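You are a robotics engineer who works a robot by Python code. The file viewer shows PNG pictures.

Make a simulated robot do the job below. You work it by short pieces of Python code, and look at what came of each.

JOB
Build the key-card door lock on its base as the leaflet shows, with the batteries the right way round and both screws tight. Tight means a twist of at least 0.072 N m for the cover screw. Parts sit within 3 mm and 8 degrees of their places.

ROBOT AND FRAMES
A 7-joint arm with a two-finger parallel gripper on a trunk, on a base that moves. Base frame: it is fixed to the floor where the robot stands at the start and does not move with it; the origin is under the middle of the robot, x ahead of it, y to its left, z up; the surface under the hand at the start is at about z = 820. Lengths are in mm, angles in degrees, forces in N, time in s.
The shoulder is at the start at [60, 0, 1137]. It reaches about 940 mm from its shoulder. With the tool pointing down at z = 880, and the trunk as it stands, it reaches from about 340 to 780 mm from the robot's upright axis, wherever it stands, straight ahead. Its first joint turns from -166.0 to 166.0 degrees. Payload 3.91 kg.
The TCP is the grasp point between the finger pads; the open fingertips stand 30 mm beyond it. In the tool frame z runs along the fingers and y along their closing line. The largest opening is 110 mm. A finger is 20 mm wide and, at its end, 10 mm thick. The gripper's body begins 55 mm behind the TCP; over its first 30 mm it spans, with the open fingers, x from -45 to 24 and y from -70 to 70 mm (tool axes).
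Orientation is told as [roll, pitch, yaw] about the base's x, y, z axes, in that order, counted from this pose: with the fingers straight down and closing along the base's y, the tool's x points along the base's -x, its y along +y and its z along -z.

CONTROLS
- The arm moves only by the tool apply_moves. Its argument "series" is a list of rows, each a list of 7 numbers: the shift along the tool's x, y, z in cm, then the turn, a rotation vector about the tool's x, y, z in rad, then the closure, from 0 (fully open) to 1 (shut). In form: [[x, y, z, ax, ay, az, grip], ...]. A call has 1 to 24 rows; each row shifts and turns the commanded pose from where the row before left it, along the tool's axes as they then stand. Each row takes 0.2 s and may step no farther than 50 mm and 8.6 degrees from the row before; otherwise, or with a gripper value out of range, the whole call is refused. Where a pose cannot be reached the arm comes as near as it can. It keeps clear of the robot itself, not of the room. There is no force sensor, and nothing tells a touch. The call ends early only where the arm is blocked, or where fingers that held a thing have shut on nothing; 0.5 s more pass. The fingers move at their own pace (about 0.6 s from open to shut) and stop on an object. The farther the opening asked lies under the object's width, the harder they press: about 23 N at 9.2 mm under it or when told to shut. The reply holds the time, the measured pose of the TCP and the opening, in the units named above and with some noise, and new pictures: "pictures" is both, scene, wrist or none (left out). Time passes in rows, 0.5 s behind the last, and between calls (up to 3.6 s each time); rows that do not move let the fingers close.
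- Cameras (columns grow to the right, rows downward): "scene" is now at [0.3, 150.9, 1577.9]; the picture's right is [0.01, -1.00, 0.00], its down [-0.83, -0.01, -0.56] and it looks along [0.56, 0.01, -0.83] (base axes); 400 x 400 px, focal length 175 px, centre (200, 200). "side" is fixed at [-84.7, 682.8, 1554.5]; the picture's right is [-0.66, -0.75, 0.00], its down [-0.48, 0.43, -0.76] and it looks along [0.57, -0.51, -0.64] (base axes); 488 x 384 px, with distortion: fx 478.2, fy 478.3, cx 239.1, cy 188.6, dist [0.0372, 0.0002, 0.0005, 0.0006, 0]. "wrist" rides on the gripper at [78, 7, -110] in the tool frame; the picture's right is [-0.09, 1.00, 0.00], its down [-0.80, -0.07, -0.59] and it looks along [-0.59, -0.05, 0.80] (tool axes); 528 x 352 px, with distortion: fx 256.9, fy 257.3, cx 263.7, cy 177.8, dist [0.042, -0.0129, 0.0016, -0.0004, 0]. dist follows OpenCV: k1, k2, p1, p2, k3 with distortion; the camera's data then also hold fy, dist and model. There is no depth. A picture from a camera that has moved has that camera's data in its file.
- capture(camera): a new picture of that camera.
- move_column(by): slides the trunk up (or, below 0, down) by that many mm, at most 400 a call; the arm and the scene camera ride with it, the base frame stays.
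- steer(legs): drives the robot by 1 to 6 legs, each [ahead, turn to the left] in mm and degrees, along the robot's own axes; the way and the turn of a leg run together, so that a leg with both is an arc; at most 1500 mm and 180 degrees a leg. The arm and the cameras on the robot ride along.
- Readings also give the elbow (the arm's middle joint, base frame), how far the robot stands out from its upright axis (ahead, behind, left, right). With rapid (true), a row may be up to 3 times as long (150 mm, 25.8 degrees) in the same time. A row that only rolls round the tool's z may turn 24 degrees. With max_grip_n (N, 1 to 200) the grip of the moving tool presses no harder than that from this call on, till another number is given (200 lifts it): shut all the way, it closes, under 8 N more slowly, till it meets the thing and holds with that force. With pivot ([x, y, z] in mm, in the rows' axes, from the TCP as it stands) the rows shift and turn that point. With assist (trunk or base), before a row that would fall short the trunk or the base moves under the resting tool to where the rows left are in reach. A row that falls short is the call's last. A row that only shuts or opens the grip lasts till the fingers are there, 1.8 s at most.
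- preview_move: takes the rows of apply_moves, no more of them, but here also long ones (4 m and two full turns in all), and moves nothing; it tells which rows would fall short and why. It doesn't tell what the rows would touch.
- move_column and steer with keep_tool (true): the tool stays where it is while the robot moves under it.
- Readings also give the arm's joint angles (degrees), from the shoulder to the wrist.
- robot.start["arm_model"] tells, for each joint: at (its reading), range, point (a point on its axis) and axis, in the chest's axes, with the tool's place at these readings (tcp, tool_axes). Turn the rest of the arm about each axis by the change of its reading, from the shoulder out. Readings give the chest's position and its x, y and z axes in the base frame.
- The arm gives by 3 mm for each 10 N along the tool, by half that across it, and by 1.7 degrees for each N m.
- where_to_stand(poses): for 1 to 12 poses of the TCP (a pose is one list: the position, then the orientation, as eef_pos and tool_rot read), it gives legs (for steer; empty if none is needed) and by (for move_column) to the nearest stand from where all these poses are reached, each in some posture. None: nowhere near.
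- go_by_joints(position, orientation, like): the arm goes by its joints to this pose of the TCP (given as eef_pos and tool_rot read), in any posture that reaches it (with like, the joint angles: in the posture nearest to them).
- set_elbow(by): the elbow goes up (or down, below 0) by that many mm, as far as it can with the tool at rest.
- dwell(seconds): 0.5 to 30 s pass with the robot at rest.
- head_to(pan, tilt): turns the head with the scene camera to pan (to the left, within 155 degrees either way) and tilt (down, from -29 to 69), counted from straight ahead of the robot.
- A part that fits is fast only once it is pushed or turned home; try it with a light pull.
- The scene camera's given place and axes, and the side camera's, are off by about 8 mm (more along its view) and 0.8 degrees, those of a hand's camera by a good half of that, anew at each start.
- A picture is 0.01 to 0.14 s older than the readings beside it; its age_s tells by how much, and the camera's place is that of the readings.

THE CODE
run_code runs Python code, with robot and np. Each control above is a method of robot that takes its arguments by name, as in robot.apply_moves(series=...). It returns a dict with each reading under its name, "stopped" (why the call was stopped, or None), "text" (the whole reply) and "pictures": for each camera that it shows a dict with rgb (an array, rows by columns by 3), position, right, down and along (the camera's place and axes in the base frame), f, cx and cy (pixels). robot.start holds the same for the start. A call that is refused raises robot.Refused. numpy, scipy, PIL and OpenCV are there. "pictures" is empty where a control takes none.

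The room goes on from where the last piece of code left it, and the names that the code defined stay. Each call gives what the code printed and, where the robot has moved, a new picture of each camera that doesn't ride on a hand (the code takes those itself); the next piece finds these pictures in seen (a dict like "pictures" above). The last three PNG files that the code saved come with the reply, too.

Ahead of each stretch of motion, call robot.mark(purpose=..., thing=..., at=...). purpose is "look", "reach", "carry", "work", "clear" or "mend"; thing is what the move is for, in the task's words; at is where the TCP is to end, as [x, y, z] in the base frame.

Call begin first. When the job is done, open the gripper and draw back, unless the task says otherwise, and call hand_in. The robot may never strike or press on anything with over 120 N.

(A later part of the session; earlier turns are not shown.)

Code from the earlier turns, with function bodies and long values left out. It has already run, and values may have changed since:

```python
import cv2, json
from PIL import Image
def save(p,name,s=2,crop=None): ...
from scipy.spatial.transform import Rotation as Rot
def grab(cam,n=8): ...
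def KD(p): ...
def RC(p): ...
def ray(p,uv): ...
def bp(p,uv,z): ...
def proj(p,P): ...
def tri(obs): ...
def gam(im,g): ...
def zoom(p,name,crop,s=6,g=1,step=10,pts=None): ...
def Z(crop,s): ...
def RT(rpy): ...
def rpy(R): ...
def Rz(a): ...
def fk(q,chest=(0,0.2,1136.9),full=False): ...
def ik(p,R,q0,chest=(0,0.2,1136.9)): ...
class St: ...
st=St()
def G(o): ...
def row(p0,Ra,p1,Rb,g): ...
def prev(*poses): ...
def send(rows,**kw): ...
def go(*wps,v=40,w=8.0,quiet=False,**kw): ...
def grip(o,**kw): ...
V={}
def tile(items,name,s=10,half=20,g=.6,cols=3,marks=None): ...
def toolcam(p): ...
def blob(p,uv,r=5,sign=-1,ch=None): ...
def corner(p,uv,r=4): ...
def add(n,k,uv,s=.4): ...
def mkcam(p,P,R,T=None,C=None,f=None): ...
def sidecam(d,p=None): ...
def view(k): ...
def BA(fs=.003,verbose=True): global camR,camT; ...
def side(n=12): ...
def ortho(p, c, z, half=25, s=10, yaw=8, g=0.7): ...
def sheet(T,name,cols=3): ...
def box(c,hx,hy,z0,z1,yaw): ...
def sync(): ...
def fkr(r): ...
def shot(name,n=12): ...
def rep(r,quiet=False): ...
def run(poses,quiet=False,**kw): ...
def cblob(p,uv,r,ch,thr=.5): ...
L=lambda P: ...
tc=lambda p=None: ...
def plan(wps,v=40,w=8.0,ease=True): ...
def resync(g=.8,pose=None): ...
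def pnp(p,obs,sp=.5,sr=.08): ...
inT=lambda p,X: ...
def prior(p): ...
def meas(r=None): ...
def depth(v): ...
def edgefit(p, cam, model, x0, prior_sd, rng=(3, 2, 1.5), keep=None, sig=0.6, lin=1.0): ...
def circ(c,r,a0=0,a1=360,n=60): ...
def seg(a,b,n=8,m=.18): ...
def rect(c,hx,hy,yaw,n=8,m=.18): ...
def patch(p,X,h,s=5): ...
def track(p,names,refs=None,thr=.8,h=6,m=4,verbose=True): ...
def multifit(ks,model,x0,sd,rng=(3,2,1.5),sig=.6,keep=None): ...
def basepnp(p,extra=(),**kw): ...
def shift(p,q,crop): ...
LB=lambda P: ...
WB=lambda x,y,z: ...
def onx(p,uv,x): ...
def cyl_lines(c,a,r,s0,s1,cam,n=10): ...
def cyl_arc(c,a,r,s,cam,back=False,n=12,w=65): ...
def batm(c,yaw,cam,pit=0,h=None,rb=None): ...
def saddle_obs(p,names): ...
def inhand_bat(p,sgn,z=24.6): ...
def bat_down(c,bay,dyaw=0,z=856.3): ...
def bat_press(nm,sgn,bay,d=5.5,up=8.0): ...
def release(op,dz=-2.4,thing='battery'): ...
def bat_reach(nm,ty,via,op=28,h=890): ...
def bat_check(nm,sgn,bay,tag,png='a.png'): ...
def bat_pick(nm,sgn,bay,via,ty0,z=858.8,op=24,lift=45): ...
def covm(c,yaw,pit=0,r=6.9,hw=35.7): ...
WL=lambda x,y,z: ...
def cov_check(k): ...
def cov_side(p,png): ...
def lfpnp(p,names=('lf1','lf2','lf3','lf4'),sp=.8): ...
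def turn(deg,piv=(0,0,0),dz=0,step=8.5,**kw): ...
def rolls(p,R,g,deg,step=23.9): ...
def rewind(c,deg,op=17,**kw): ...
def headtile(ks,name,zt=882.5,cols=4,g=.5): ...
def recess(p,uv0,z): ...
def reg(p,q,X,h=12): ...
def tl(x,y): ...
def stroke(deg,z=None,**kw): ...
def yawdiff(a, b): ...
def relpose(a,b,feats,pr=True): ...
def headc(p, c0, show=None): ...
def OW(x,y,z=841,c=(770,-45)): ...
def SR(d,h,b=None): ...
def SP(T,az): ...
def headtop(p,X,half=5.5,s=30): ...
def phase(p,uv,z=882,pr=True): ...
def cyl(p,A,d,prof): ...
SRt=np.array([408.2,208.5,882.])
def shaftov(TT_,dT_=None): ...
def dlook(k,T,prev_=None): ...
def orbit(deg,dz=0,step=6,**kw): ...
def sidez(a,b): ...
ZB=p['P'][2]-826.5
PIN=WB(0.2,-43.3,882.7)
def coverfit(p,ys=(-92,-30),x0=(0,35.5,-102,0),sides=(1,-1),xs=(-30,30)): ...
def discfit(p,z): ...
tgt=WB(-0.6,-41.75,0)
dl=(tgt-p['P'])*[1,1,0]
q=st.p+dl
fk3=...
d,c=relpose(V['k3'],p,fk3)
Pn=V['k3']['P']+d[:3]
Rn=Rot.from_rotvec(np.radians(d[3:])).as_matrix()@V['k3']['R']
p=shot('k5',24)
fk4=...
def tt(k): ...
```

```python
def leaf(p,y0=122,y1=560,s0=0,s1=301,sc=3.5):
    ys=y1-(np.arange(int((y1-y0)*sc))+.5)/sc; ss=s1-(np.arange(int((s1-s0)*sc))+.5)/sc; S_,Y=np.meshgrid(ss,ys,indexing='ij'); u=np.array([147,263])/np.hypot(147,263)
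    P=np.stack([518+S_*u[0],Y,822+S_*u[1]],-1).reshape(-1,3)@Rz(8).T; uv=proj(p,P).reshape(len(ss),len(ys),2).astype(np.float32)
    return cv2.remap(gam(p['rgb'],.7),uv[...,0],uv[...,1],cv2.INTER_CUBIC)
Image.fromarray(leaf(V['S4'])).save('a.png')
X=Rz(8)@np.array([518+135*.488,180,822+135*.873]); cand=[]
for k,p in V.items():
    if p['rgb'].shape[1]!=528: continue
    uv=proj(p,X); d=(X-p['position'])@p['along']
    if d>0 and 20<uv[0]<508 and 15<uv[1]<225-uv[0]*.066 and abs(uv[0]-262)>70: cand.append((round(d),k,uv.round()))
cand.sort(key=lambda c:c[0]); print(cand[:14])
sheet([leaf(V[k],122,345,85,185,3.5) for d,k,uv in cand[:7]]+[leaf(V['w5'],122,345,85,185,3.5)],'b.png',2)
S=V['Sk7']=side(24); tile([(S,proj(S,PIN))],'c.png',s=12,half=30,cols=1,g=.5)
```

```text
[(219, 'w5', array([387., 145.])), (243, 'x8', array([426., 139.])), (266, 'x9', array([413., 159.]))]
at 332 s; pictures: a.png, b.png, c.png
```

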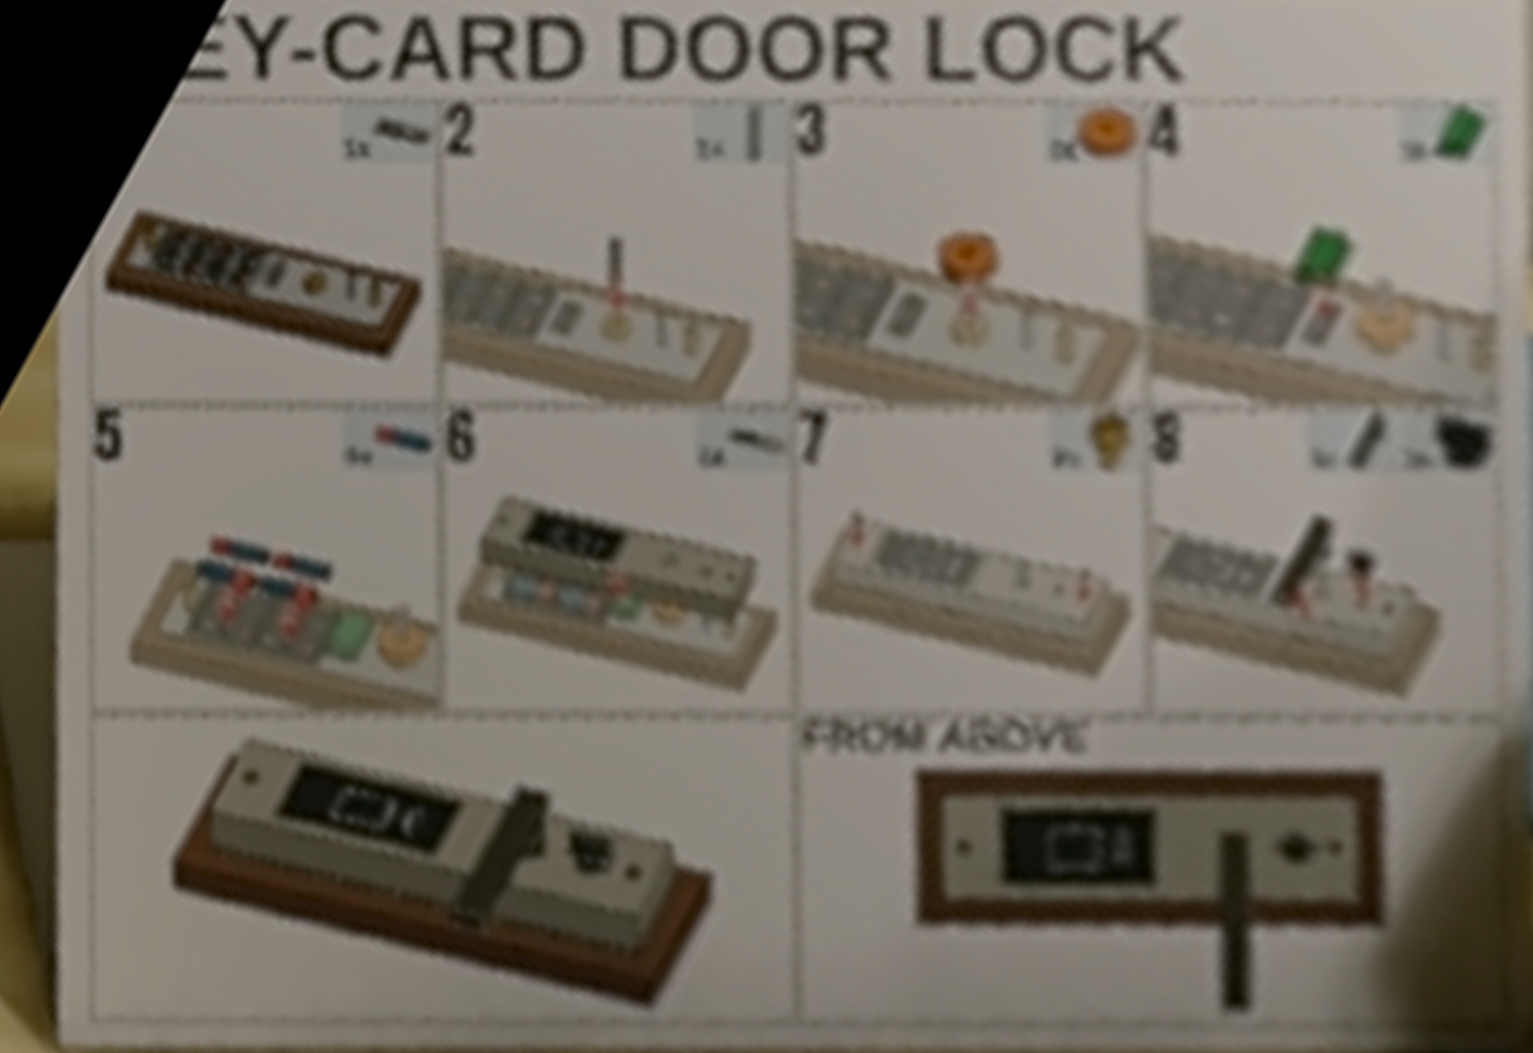

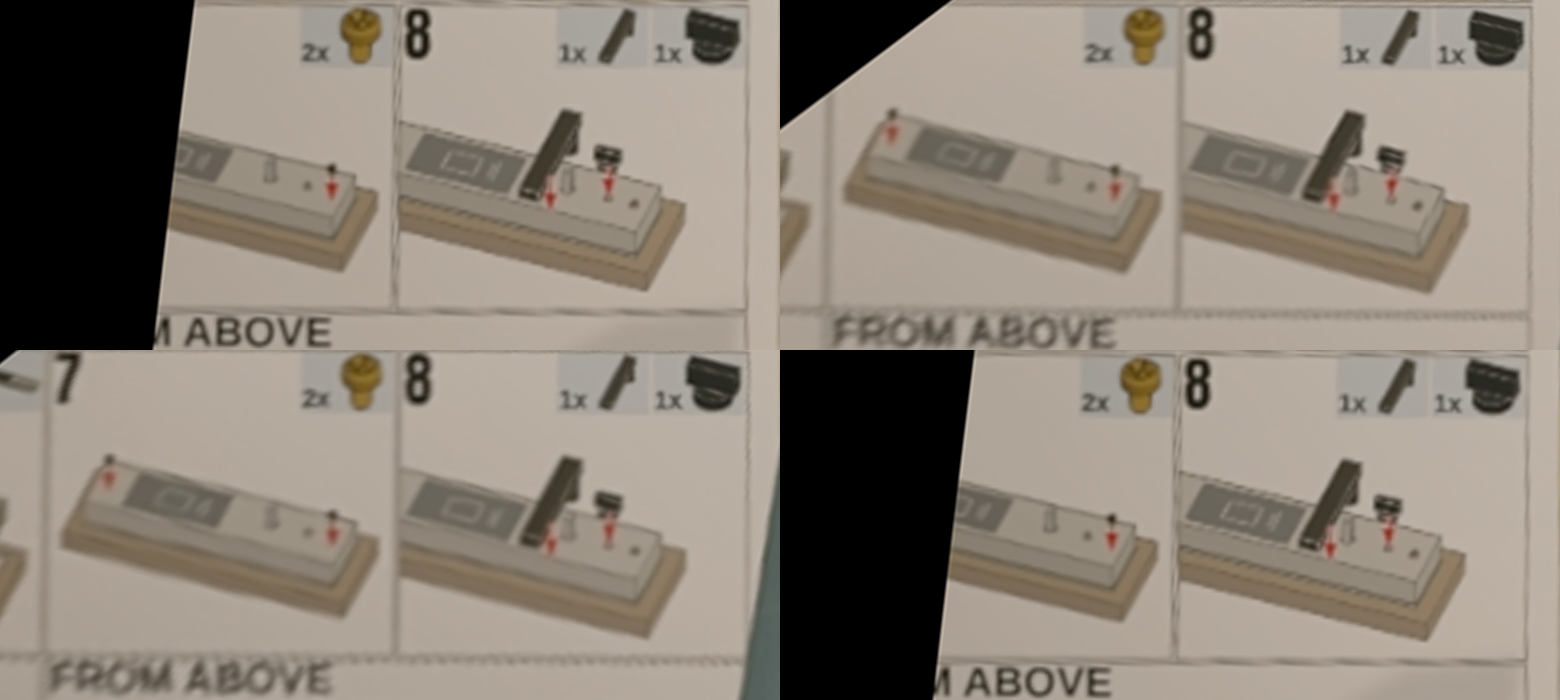

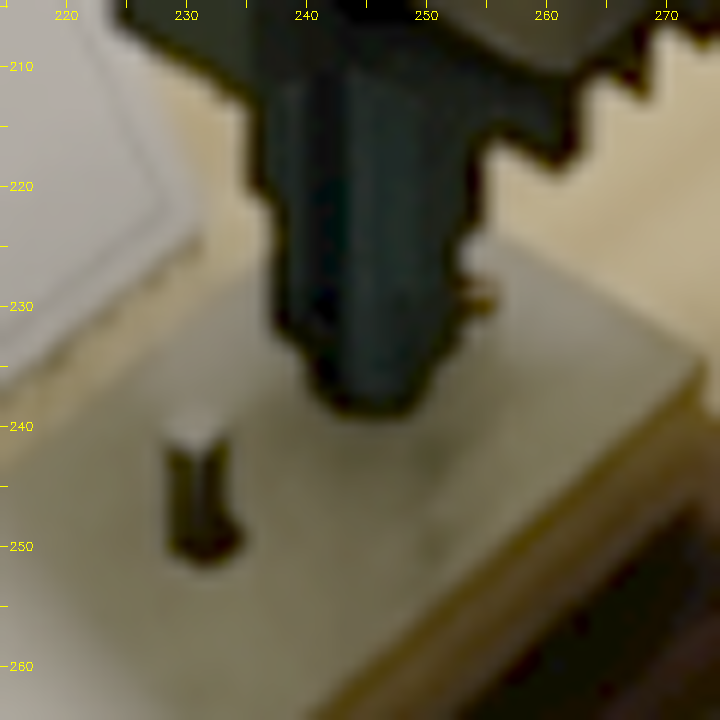

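```python
for k in ['g3','g4','g5','g6','g7','B3d','B3e','B3f','B3g','B2d','B2e','B2f','B2g','b2','b3','b4','b5','b6','b7','d5','d6','d7','d8']:
    p=V[k]; print(k,'cmd z',p['cp'][2].round(1),'actual',p['P'][2].round(1),'diff',(p['P'][2]-p['cp'][2]).round(1),p['op'])
robot.mark(purpose='work',thing='thumb-turn',at=[float(PIN[0]),float(PIN[1]),877.8+ZB])
xy=st.p[:2].copy()
go(([*xy,926],None,None,6)); shot('k8',24); tt('k8')
go(([*xy,919],None,None,3.6)); shot('k9',24); tt('k9')
for k in ('k8','k9'): print(k,V[k]['cp'][2]-ZB)
```

```text
g3 cmd z 898.5 actual 897.5 diff -1.0 47.1
g4 cmd z 889.5 actual 890.2 diff 0.7 47.1
g5 cmd z 882.5 actual 885.3 diff 2.8 47.1
g6 cmd z 880.5 actual 884.7 diff 4.2 47.1
g7 cmd z 888.7 actual 884.8 diff -3.9 47.1
B3d cmd z 883.1 actual 885.0 diff 1.9 13.0
B3e cmd z 877.6 actual 883.1 diff 5.5 13.0
B3f cmd z 885.6 actual 882.8 diff -2.8 13.0
B3g cmd z 915.0 actual 914.8 diff -0.2 20.3
B2d cmd z 884.8 actual 884.4 diff -0.4 13.2
B2e cmd z 879.3 actual 878.7 diff -0.5 13.2
B2f cmd z 887.3 actual 880.9 diff -6.4 13.2
B2g cmd z 915.0 actual 912.3 diff -2.7 19.9
b2 cmd z 913.3 actual 912.9 diff -0.4 7.2
b3 cmd z 901.8 actual 906.0 diff 4.2 7.2
b4 cmd z 908.6 actual 908.5 diff -0.1 7.2
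b5 cmd z 924.0 actual 924.0 diff -0.0 7.2
b6 cmd z 900.0 actual 906.2 diff 6.2 7.2
b7 cmd z 908.6 actual 908.4 diff -0.2 7.2
d5 cmd z 923.5 actual 924.2 diff 0.7 38.6
d6 cmd z 885.0 actual 889.9 diff 4.9 38.6
d7 cmd z 892.6 actual 893.2 diff 0.6 38.3
d8 cmd z 945.0 actual 945.7 diff 0.7 49.5
t 332.4 cmd [404.19 237.02 926.  ] [ 0.  0. 98.] | eef err [ 0.41  1.08 -0.7 ] fk err [ 0.77  0.31 -0.24] rot err [ 0.11 -0.02  0.05] | open 7.0 q [3.7, 44.1, 47.1, 122.5, -55.5, 38.1, -15.3] chest [0.3, -0.0, 1137.4]
k8 d [ 0.99 -0.55  3.78  0.    0.12 -0.05] disc bottom local [ -0.01 -42.98 887.05] disc in tool [ 1.14 -0.09]
t 333.2 cmd [404.19 237.02 919.  ] [ 0.  0. 98.] | eef err [0.41 1.48 0.1 ] fk err [0.48 0.55 0.25] rot err [ 0.11  0.03 -0.03] | open 7.0 q [3.0, 44.8, 46.2, 122.4, -56.3, 37.5, -14.5] chest [0.2, -0.2, 1137.4]
k9 d [ 0.51  0.22 -3.03 -0.05  0.08 -0.03] disc bottom local [ -0.35 -42.19 880.23] disc in tool [ 1.14 -0.04]
k8 886.8374330128202
k9 879.8374330128202
at 333 s; pictures: scene, side
```

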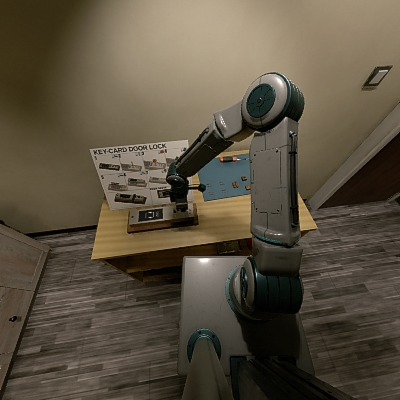

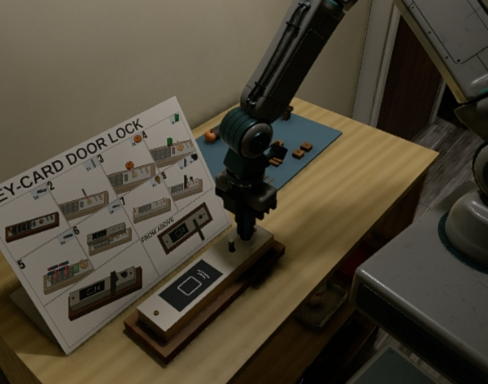

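```python
go(([*xy,908],None,None,3.6)); shot('k10',24); tt('k10')
tile([(V[k],(261,138)) for k in ('k9','k6','k10')],'b.png',s=7,half=40,cols=3,g=.45)
S=V['Sk10']=side(24); tile([(V['Sk7'],proj(S,PIN)),(S,proj(S,PIN),None,[proj(S,circ(WB(0.2,-43.3,877.8),11))+[-.25,.6]])],'c.png',s=14,half=20,cols=2,g=.5)
```

```text
t 334.3 cmd [404.19 237.02 908.  ] [ 0.  0. 98.] | eef err [0.21 0.28 8.8 ] fk err [0.02 0.97 9.74] rot err [ 0.06 -0.24 -0.02] | open 7.0 q [2.4, 45.0, 45.5, 122.3, -56.9, 37.1, -14.0] chest [-1.5, -0.3, 1138.3]
k10 d [ 0.33 -0.   -5.42 -0.24 -0.19 -0.06] disc bottom local [ -0.4  -42.54 877.85] disc in tool [ 1.05 -0.  ]
at 334 s; pictures: scene, side, b.png, c.png
```

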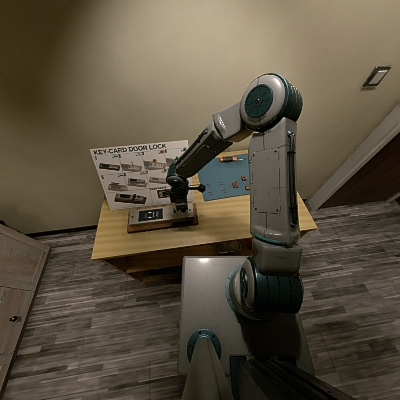

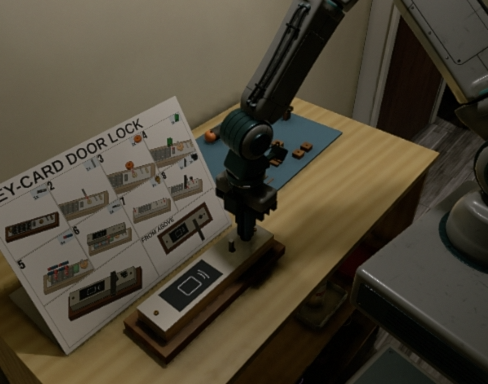

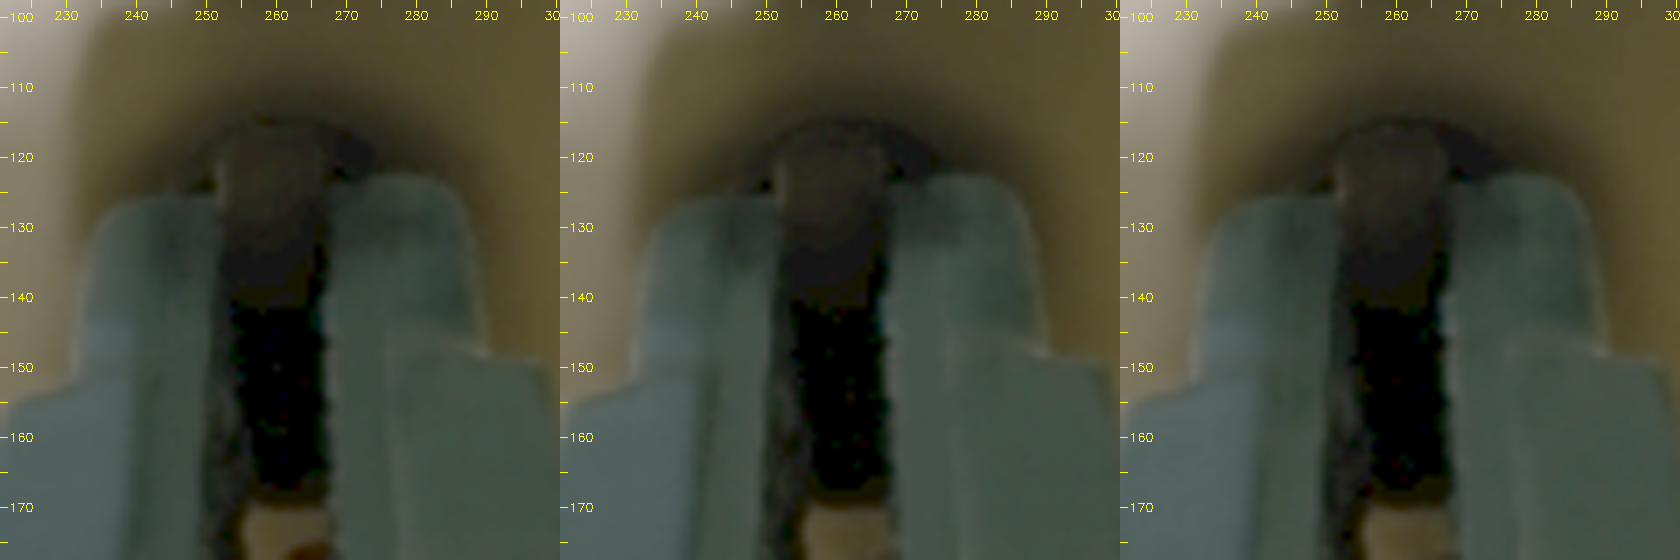

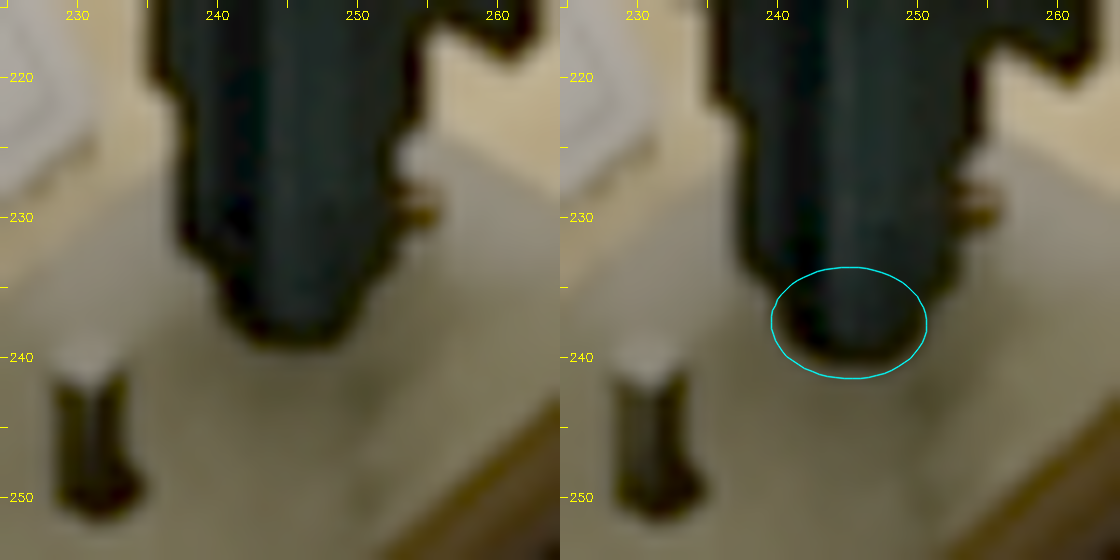

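```python
run([(np.array([*xy,z]),st.R,1.) for z in (913,916.5,917.9)]); shot('k11',24); tt('k11'); print(917.9-ZB)
```

```text
t 335.0 cmd [404.19 237.02 917.9 ] [ 0.  0. 98.] | eef err [ 0.41  0.28 -1.1 ] fk err [-0.69  0.85 -1.57] rot err [ 0.06 -0.   -0.01] | open 7.0 q [2.7, 44.8, 45.7, 122.5, -56.5, 37.2, -14.4] chest [-0.9, 1.1, 1136.3]
k11 d [ 0.43 -0.01 -5.51 -0.2   0.   -0.06] disc bottom local [ -0.43 -42.52 877.76] disc in tool [ 1.01 -0.04]
878.7374330128201
at 335 s; pictures: scene, side
```

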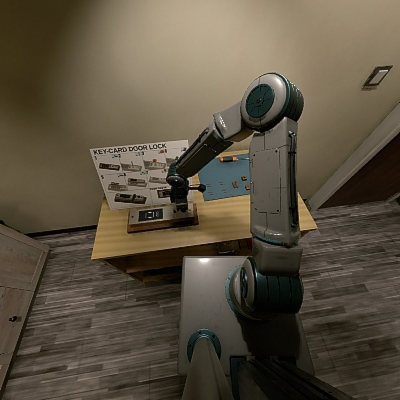

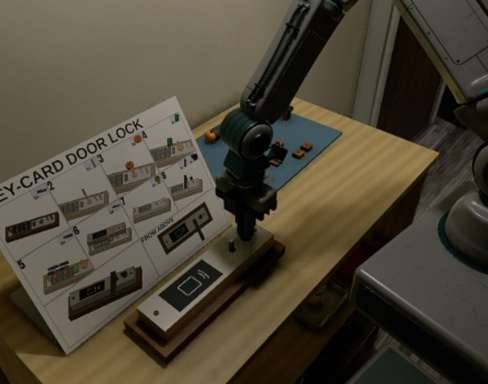

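```python
run([(np.array([*xy,918.8]),st.R,1.)]); shot('k12',24); tt('k12'); print(918.8-ZB)
```

```text
t 335.3 cmd [404.19 237.02 918.8 ] [ 0.  0. 98.] | eef err [ 0.41  0.28 -2.  ] fk err [-0.6   1.22 -2.23] rot err [ 0.1 -0.  -0. ] | open 7.0 q [2.7, 44.8, 45.7, 122.5, -56.5, 37.1, -14.4] chest [-0.8, 1.1, 1136.6]
k12 d [ 0.42  0.02 -5.53 -0.2  -0.01 -0.05] disc bottom local [ -0.43 -42.49 877.74] disc in tool [1.04 0.02]
879.6374330128201
at 335 s; pictures: scene, side
```

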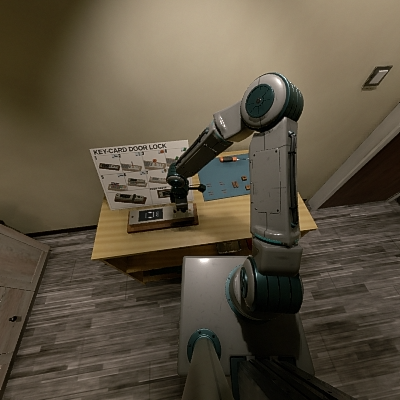

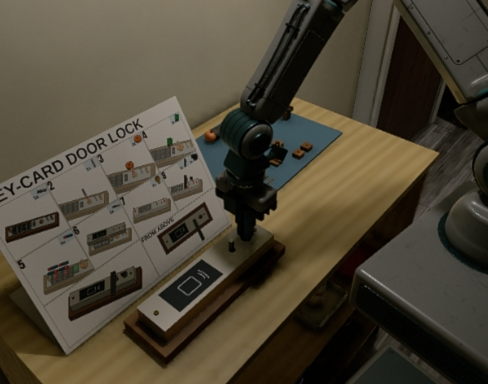

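```python
LH=np.array([799,-175,868.]); LE=np.array([693,-199,868.])
for X in (LH,LE):
    cand=[]
    for k,p in V.items():
        if p['rgb'].shape[1]!=528: continue
        uv=proj(p,X); d=(X-p['position'])@p['along']
        if d>0 and 0<uv[0]<528 and 0<uv[1]<238-uv[0]*.066: cand.append((round(d),k,uv.round()))
    cand.sort(key=lambda c:c[0]); print(cand[:14])
zoom(V['x1'],'a.png',(190,170,310,230),12,.55,5)
zoom(V['Sk10'],'b.png',(240,85,310,130),18,.55,5)
tile([(V[k],uv) for k,uv in [('B1a',(32,130)),('w5',(28,190)),('w2',(135,210)),('w0',(238,205))]],'c.png',s=6,half=35,cols=4,g=.5)
```

```text
[(313, 'x4', array([301., 190.])), (336, 'x1', array([271., 207.])), (337, 'y9', array([271., 207.])), (406, 'w5', array([ 30., 200.])), (508, 'b2', array([  9., 171.])), (508, 'b3', array([ 10., 175.])), (508, 'b4', array([  9., 174.])), (508, 'b6', array([  9., 174.])), (508, 'b7', array([  9., 174.])), (509, 'b1', array([  9., 164.])), (509, 'b5', array([  9., 167.])), (526, 'b8', array([ 17., 162.]))]
[(145, 'B1a', array([ 41., 156.])), (176, 'w3', array([ 84., 217.])), (176, 'w4', array([ 84., 217.])), (180, 'd0', array([299., 189.])), (227, 'w2', array([130., 194.])), (326, 'x4', array([215., 200.])), (328, 'w1', array([168., 185.])), (350, 'x1', array([192., 215.])), (351, 'y9', array([192., 215.])), (489, 'w0', array([236., 200.]))]
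at 335 s; pictures: a.png, b.png, c.png
```

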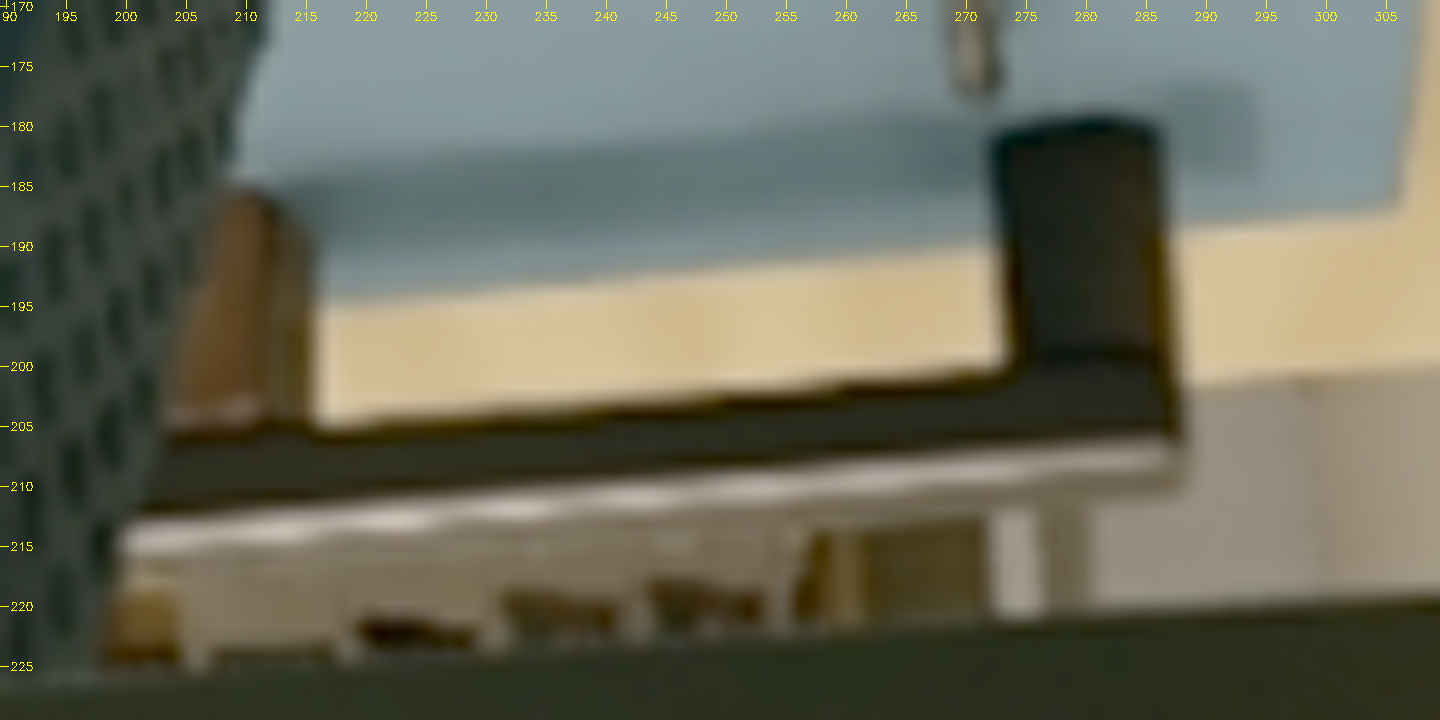

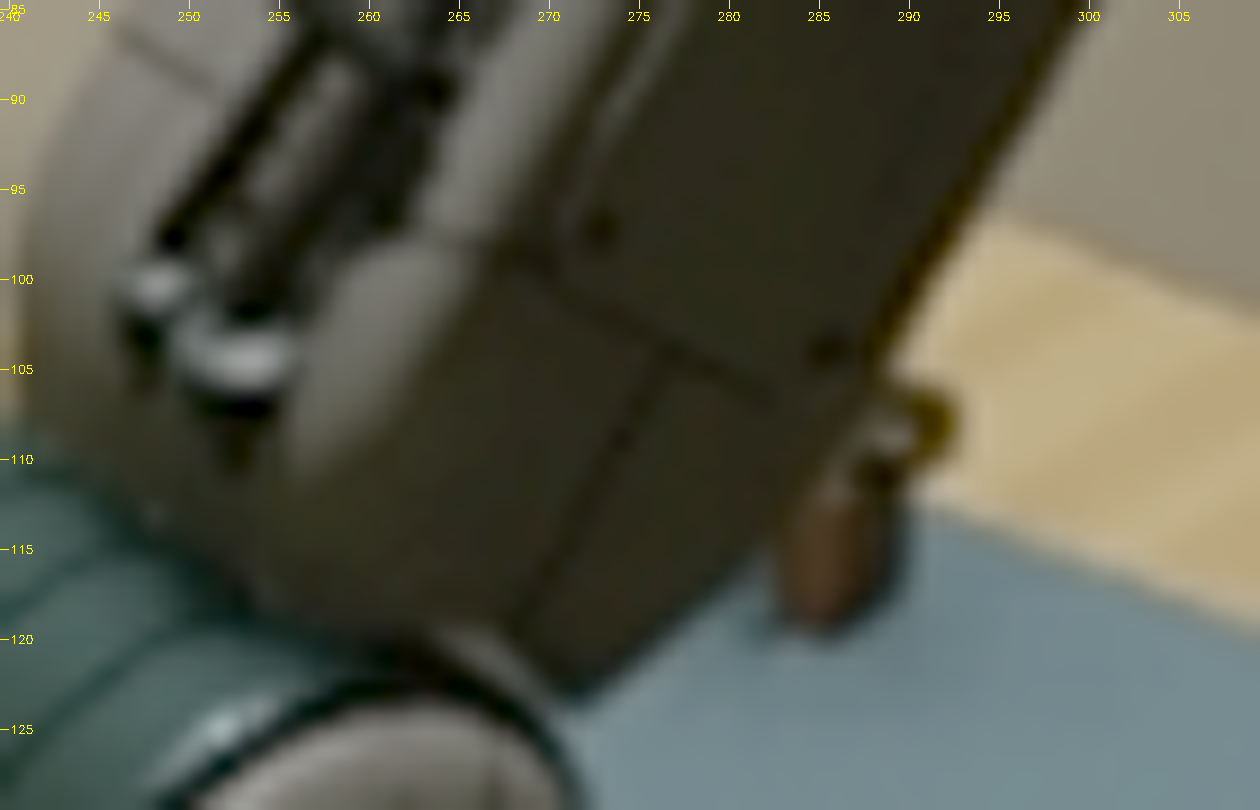

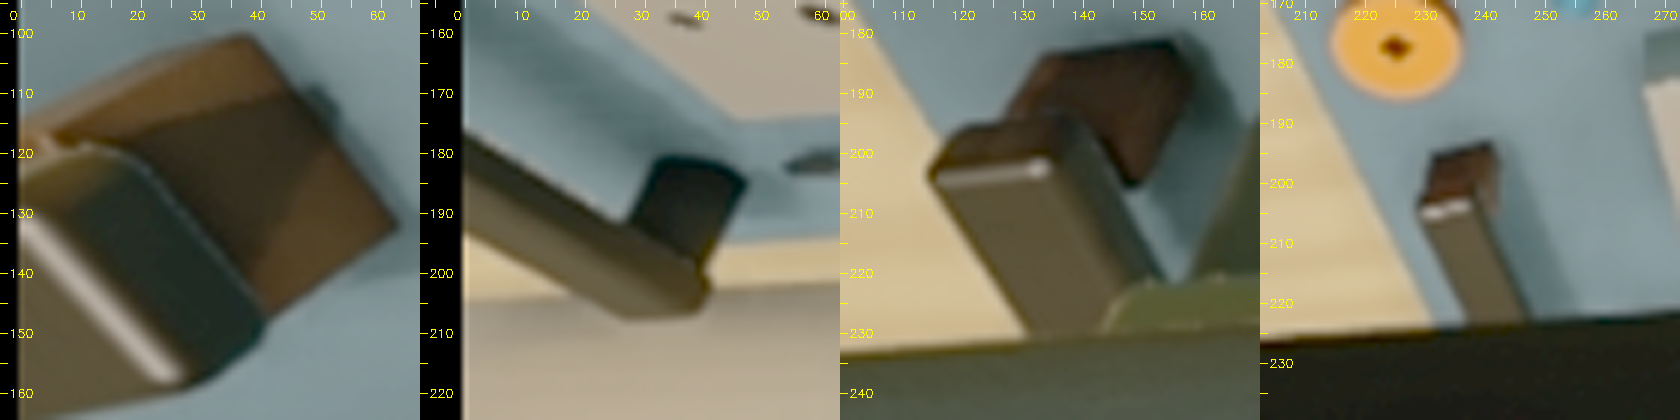

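```python
def hubl(p,c,r,z0,z1):
    a=np.degrees(np.arctan2(*(np.array(p['position'])-[c[0],c[1],0])[1::-1])); D=np.linalg.norm(np.array(p['position'])[:2]-c[:2]); t=np.degrees(np.arccos(min(r/D,1)))
    L_=[circ([c[0],c[1],z0],r,a-t*.75,a+t*.75,20)]
    for s in(1,-1): e=np.array([c[0]+r*np.cos(np.radians(a+s*t)),c[1]+r*np.sin(np.radians(a+s*t))]); L_.append(seg(np.r_[e,z0],np.r_[e,z1],12,.15))
    return L_
for k,uv in [('x1',(279.3,179.2)),('w5',(40,180.7))]:
    X=bp(V[k],uv,826.5); d=X-V[k]['position']; d[2]=0; print(k,X+9.3*d/np.linalg.norm(d))
x=multifit(['x1','y9','w5','S'],lambda x,p:hubl(p,x,x[2],826.5,848),(810,-176,9.4),np.array([5,5,1.]),(4,2,1.5)); print(x); HB=x.copy()
def lev(c,yaw,w=9,z0=856.5,z1=869,a=9.5,b=115): 
    m=np.array([c[0],c[1],0])+Rz(yaw)@np.array([(a-b)/2,0,0]); return box(m,(a+b)/2,w,z0,z1,yaw)+[circ([c[0],c[1],826.5],9.4)]
print(tri([(V['w2'],(133,202.5)),(V['B1a'],(25,157))]), bp(V['w2'],(124,203.5),868))
M=lev(HB,11)
tile([(view(k),uv,None,[proj(view(k),l) for l in M]) for k,uv in [('B1a',(45,130)),('w5',(45,190)),('w2',(135,205)),('x1',(250,200)),('S',(272,105)),('d0',(299,189))]],'c.png',s=6,half=45,cols=3,g=.5)
```

```text
x1 [ 815.03 -190.86  826.5 ]
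w5 [ 815.06 -188.44  826.5 ]
[ 813.83 -186.36   10.35]
(array([ 702.26, -198.54,  867.93]), [array([ 0.1, -0.4]), array([-0.9,  0.2])]) [ 704.19 -206.86  868.  ]
at 335 s; pictures: c.png
```

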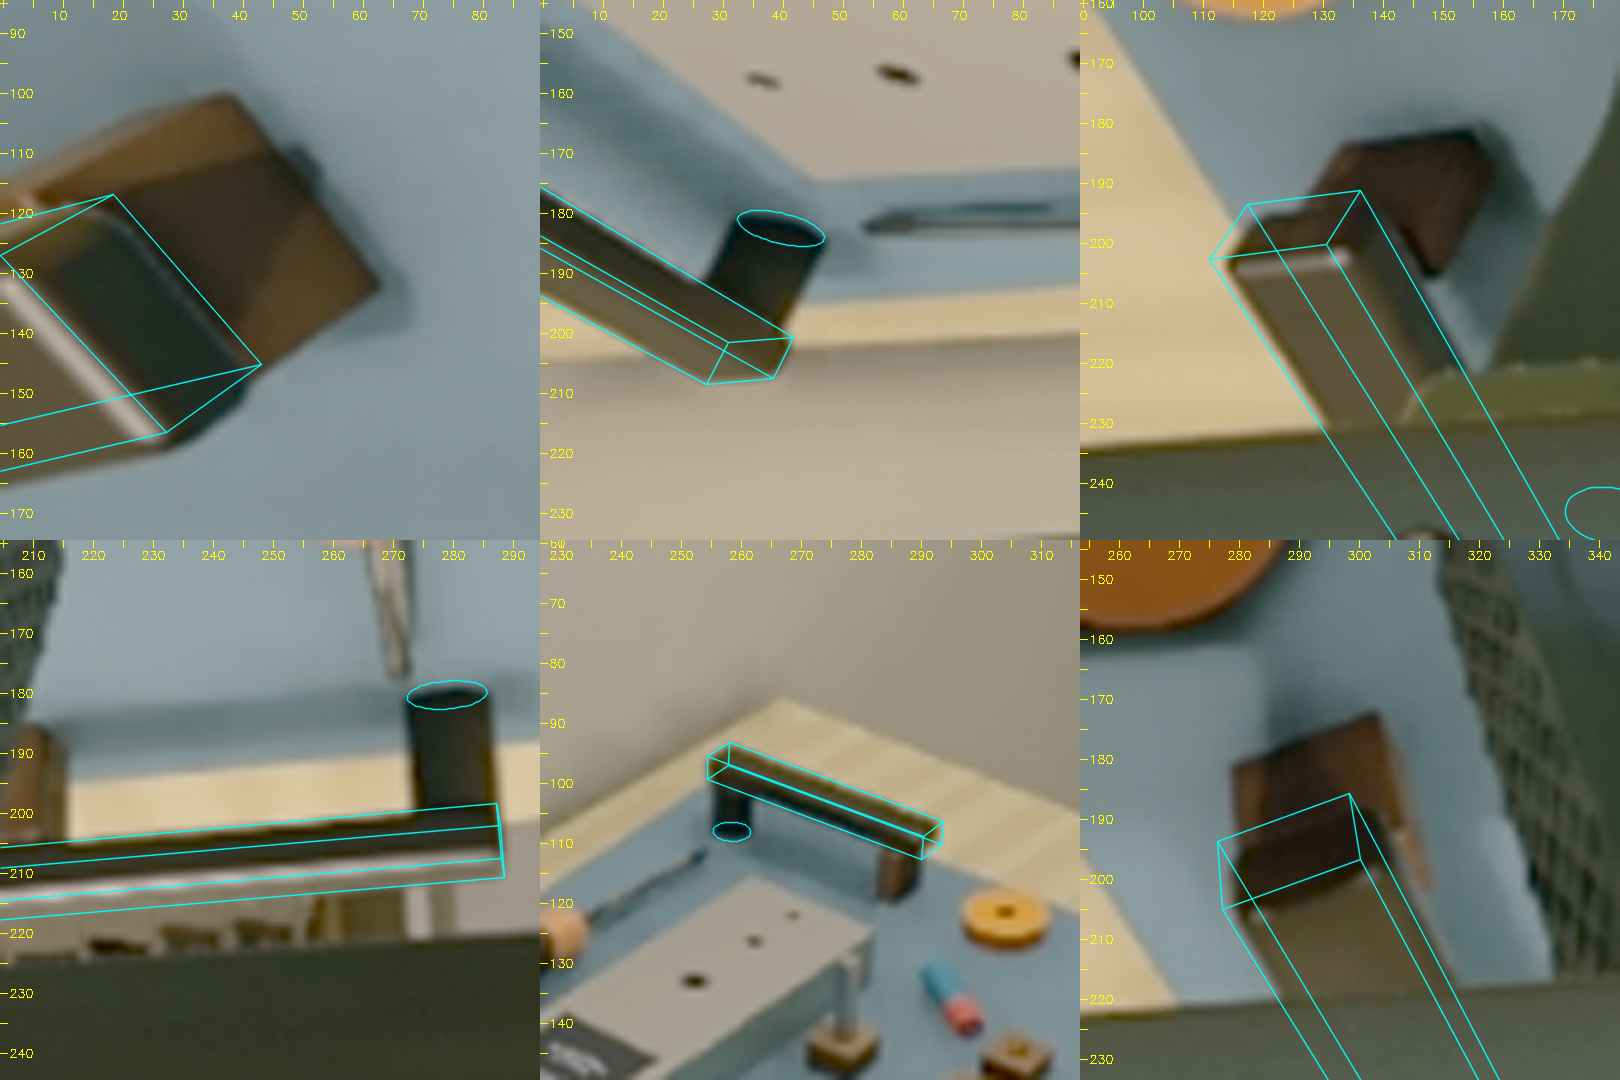

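```python
LY=9.7; LG=np.array([815,-188,863.])-8*np.array([np.cos(np.radians(LY)),np.sin(np.radians(LY)),0])
for pit in (-13,-15,-17):
    RL=RT([0,pit,LY]); PL=LG-19*RL[:,2]; print(pit,RL[:,2],PL,prev(([410,228,950],[0,0,94]),([480,110,965],[0,0,70]),(PL+[-4,0,34],RL),(PL,RL),(PL+[-10,0,50],RL),([480,110,990],RT([0,pit,8])),(WB(-8,0,960)-19*RL[:,2],RT([0,pit,8])),(WB(-8,0,905)-19*RL[:,2],RT([0,pit,8]))))
robot.mark(purpose='clear',thing='thumb-turn',at=[404.2,237.,950.])
run([(np.array([*xy,916.6]),st.R,1.),(np.array([*xy,916.6]),st.R,G(20))],quiet=True)
go(([*xy,948],None,30,20)); p=shot('k13',16)
zoom(p,'a.png',(140,0,390,200),5,.5,20); phase(p,proj(p,SRt))
sheet([ortho(p,PIN,z,22,12,8,.45) for z in (877.8,899.3)],'b.png',2)
```

```text
-13 [ 0.22  0.04 -0.97] [ 802.9  -190.07  881.51] every row is in reach
-15 [ 0.26  0.04 -0.97] [ 802.27 -190.18  881.35] every row is in reach
-17 [ 0.29  0.05 -0.96] [ 801.64 -190.28  881.17] every row is in reach
t 337.1 cmd [404.19 237.02 948.  ] [ 0.  0. 98.] | eef err [1.01 0.18 0.4 ] fk err [-0.8   1.25 -0.63] rot err [0.08 0.   0.03] | open 30.1 q [5.6, 41.6, 49.7, 122.5, -51.7, 40.1, -18.2] chest [-0.9, 1.2, 1136.7]
bright arms at 16.9 amp 5.9 mean 47.0 centre [407.8 208.7 882. ]
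at 337 s; pictures: scene, side, a.png, b.png
```

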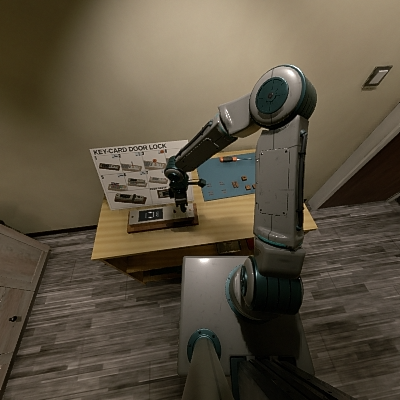

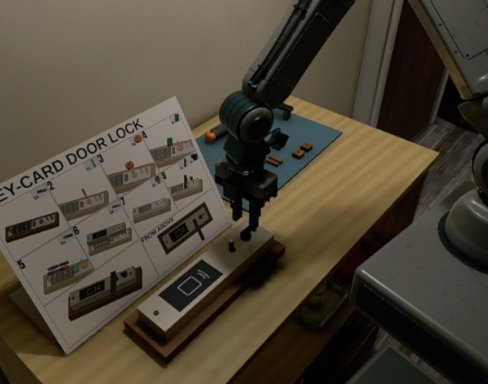

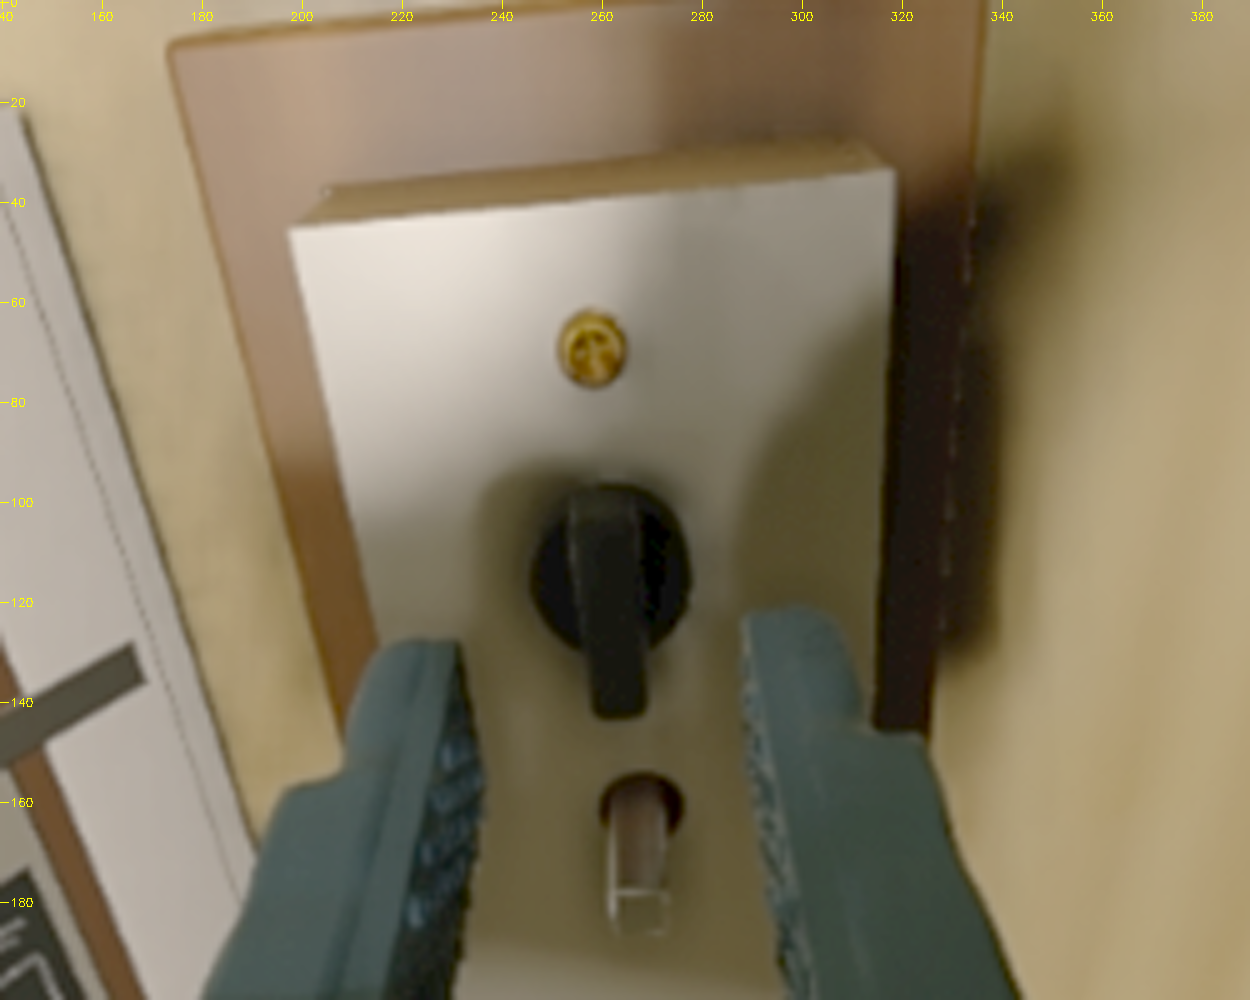

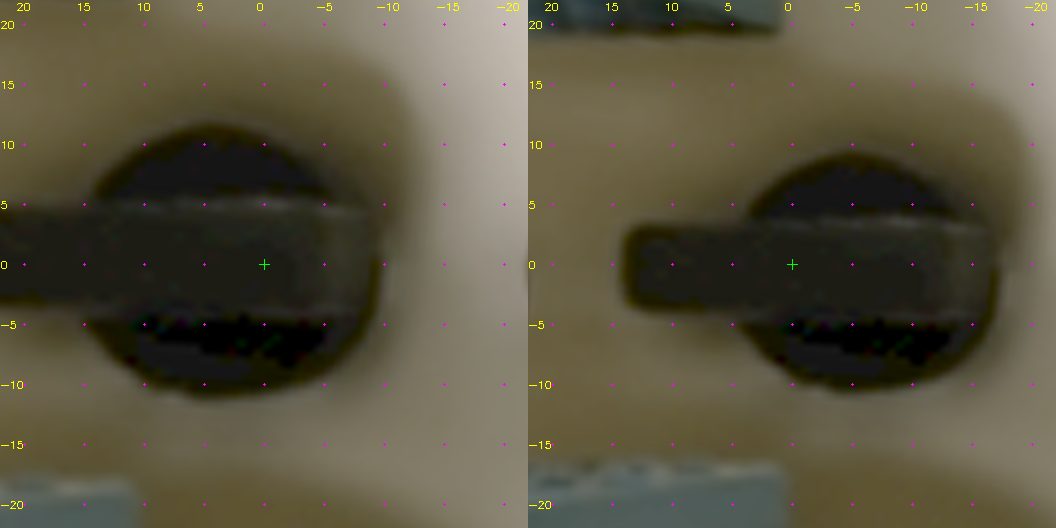

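```python
sheet([ortho(V[k],WB(0,0,0),902.5,10,20,8,.5) for k in ('k13','v5','u8','u7')],'c.png',4)
RL=RT([0,-14,LY]); PL=LG-19*RL[:,2]
robot.mark(purpose='reach',thing='lever',at=[float(x) for x in PL])
go(([480,110,965],[0,-2,74],34),(PL+[-50,10,58],RL,34),(PL+[-5,0,32],RL,34,25),v=40)
p=shot('m0',16); V['Sm0']=side(24)
M=lev([815,-188],LY,9,857,869,9,113)
tile([(p,(261,110),None),(p,(261,110),None,[proj(p,seg(l[i],l[i+1],20,0)) for l in M[:6] for i in range(len(l)-1)]+[proj(p,M[6])])],'a.png',s=6,half=70,cols=2,g=.5)
save(gam(p['rgb'],.6),'b.png',2)
```

```text
t 341.0 cmd [ 797.58 -190.12  913.44] [  0.  -14.    9.7] | eef err [-0.48  1.22  0.46] fk err [-1.53  1.29 -0.96] rot err [ 0.13 -0.19  0.01] | open 34.4 q [26.1, 77.2, 34.5, 37.2, -31.2, 58.3, -16.5] chest [-0.9, 0.9, 1136.3]
at 341 s; pictures: scene, side, c.png, a.png, b.png
```

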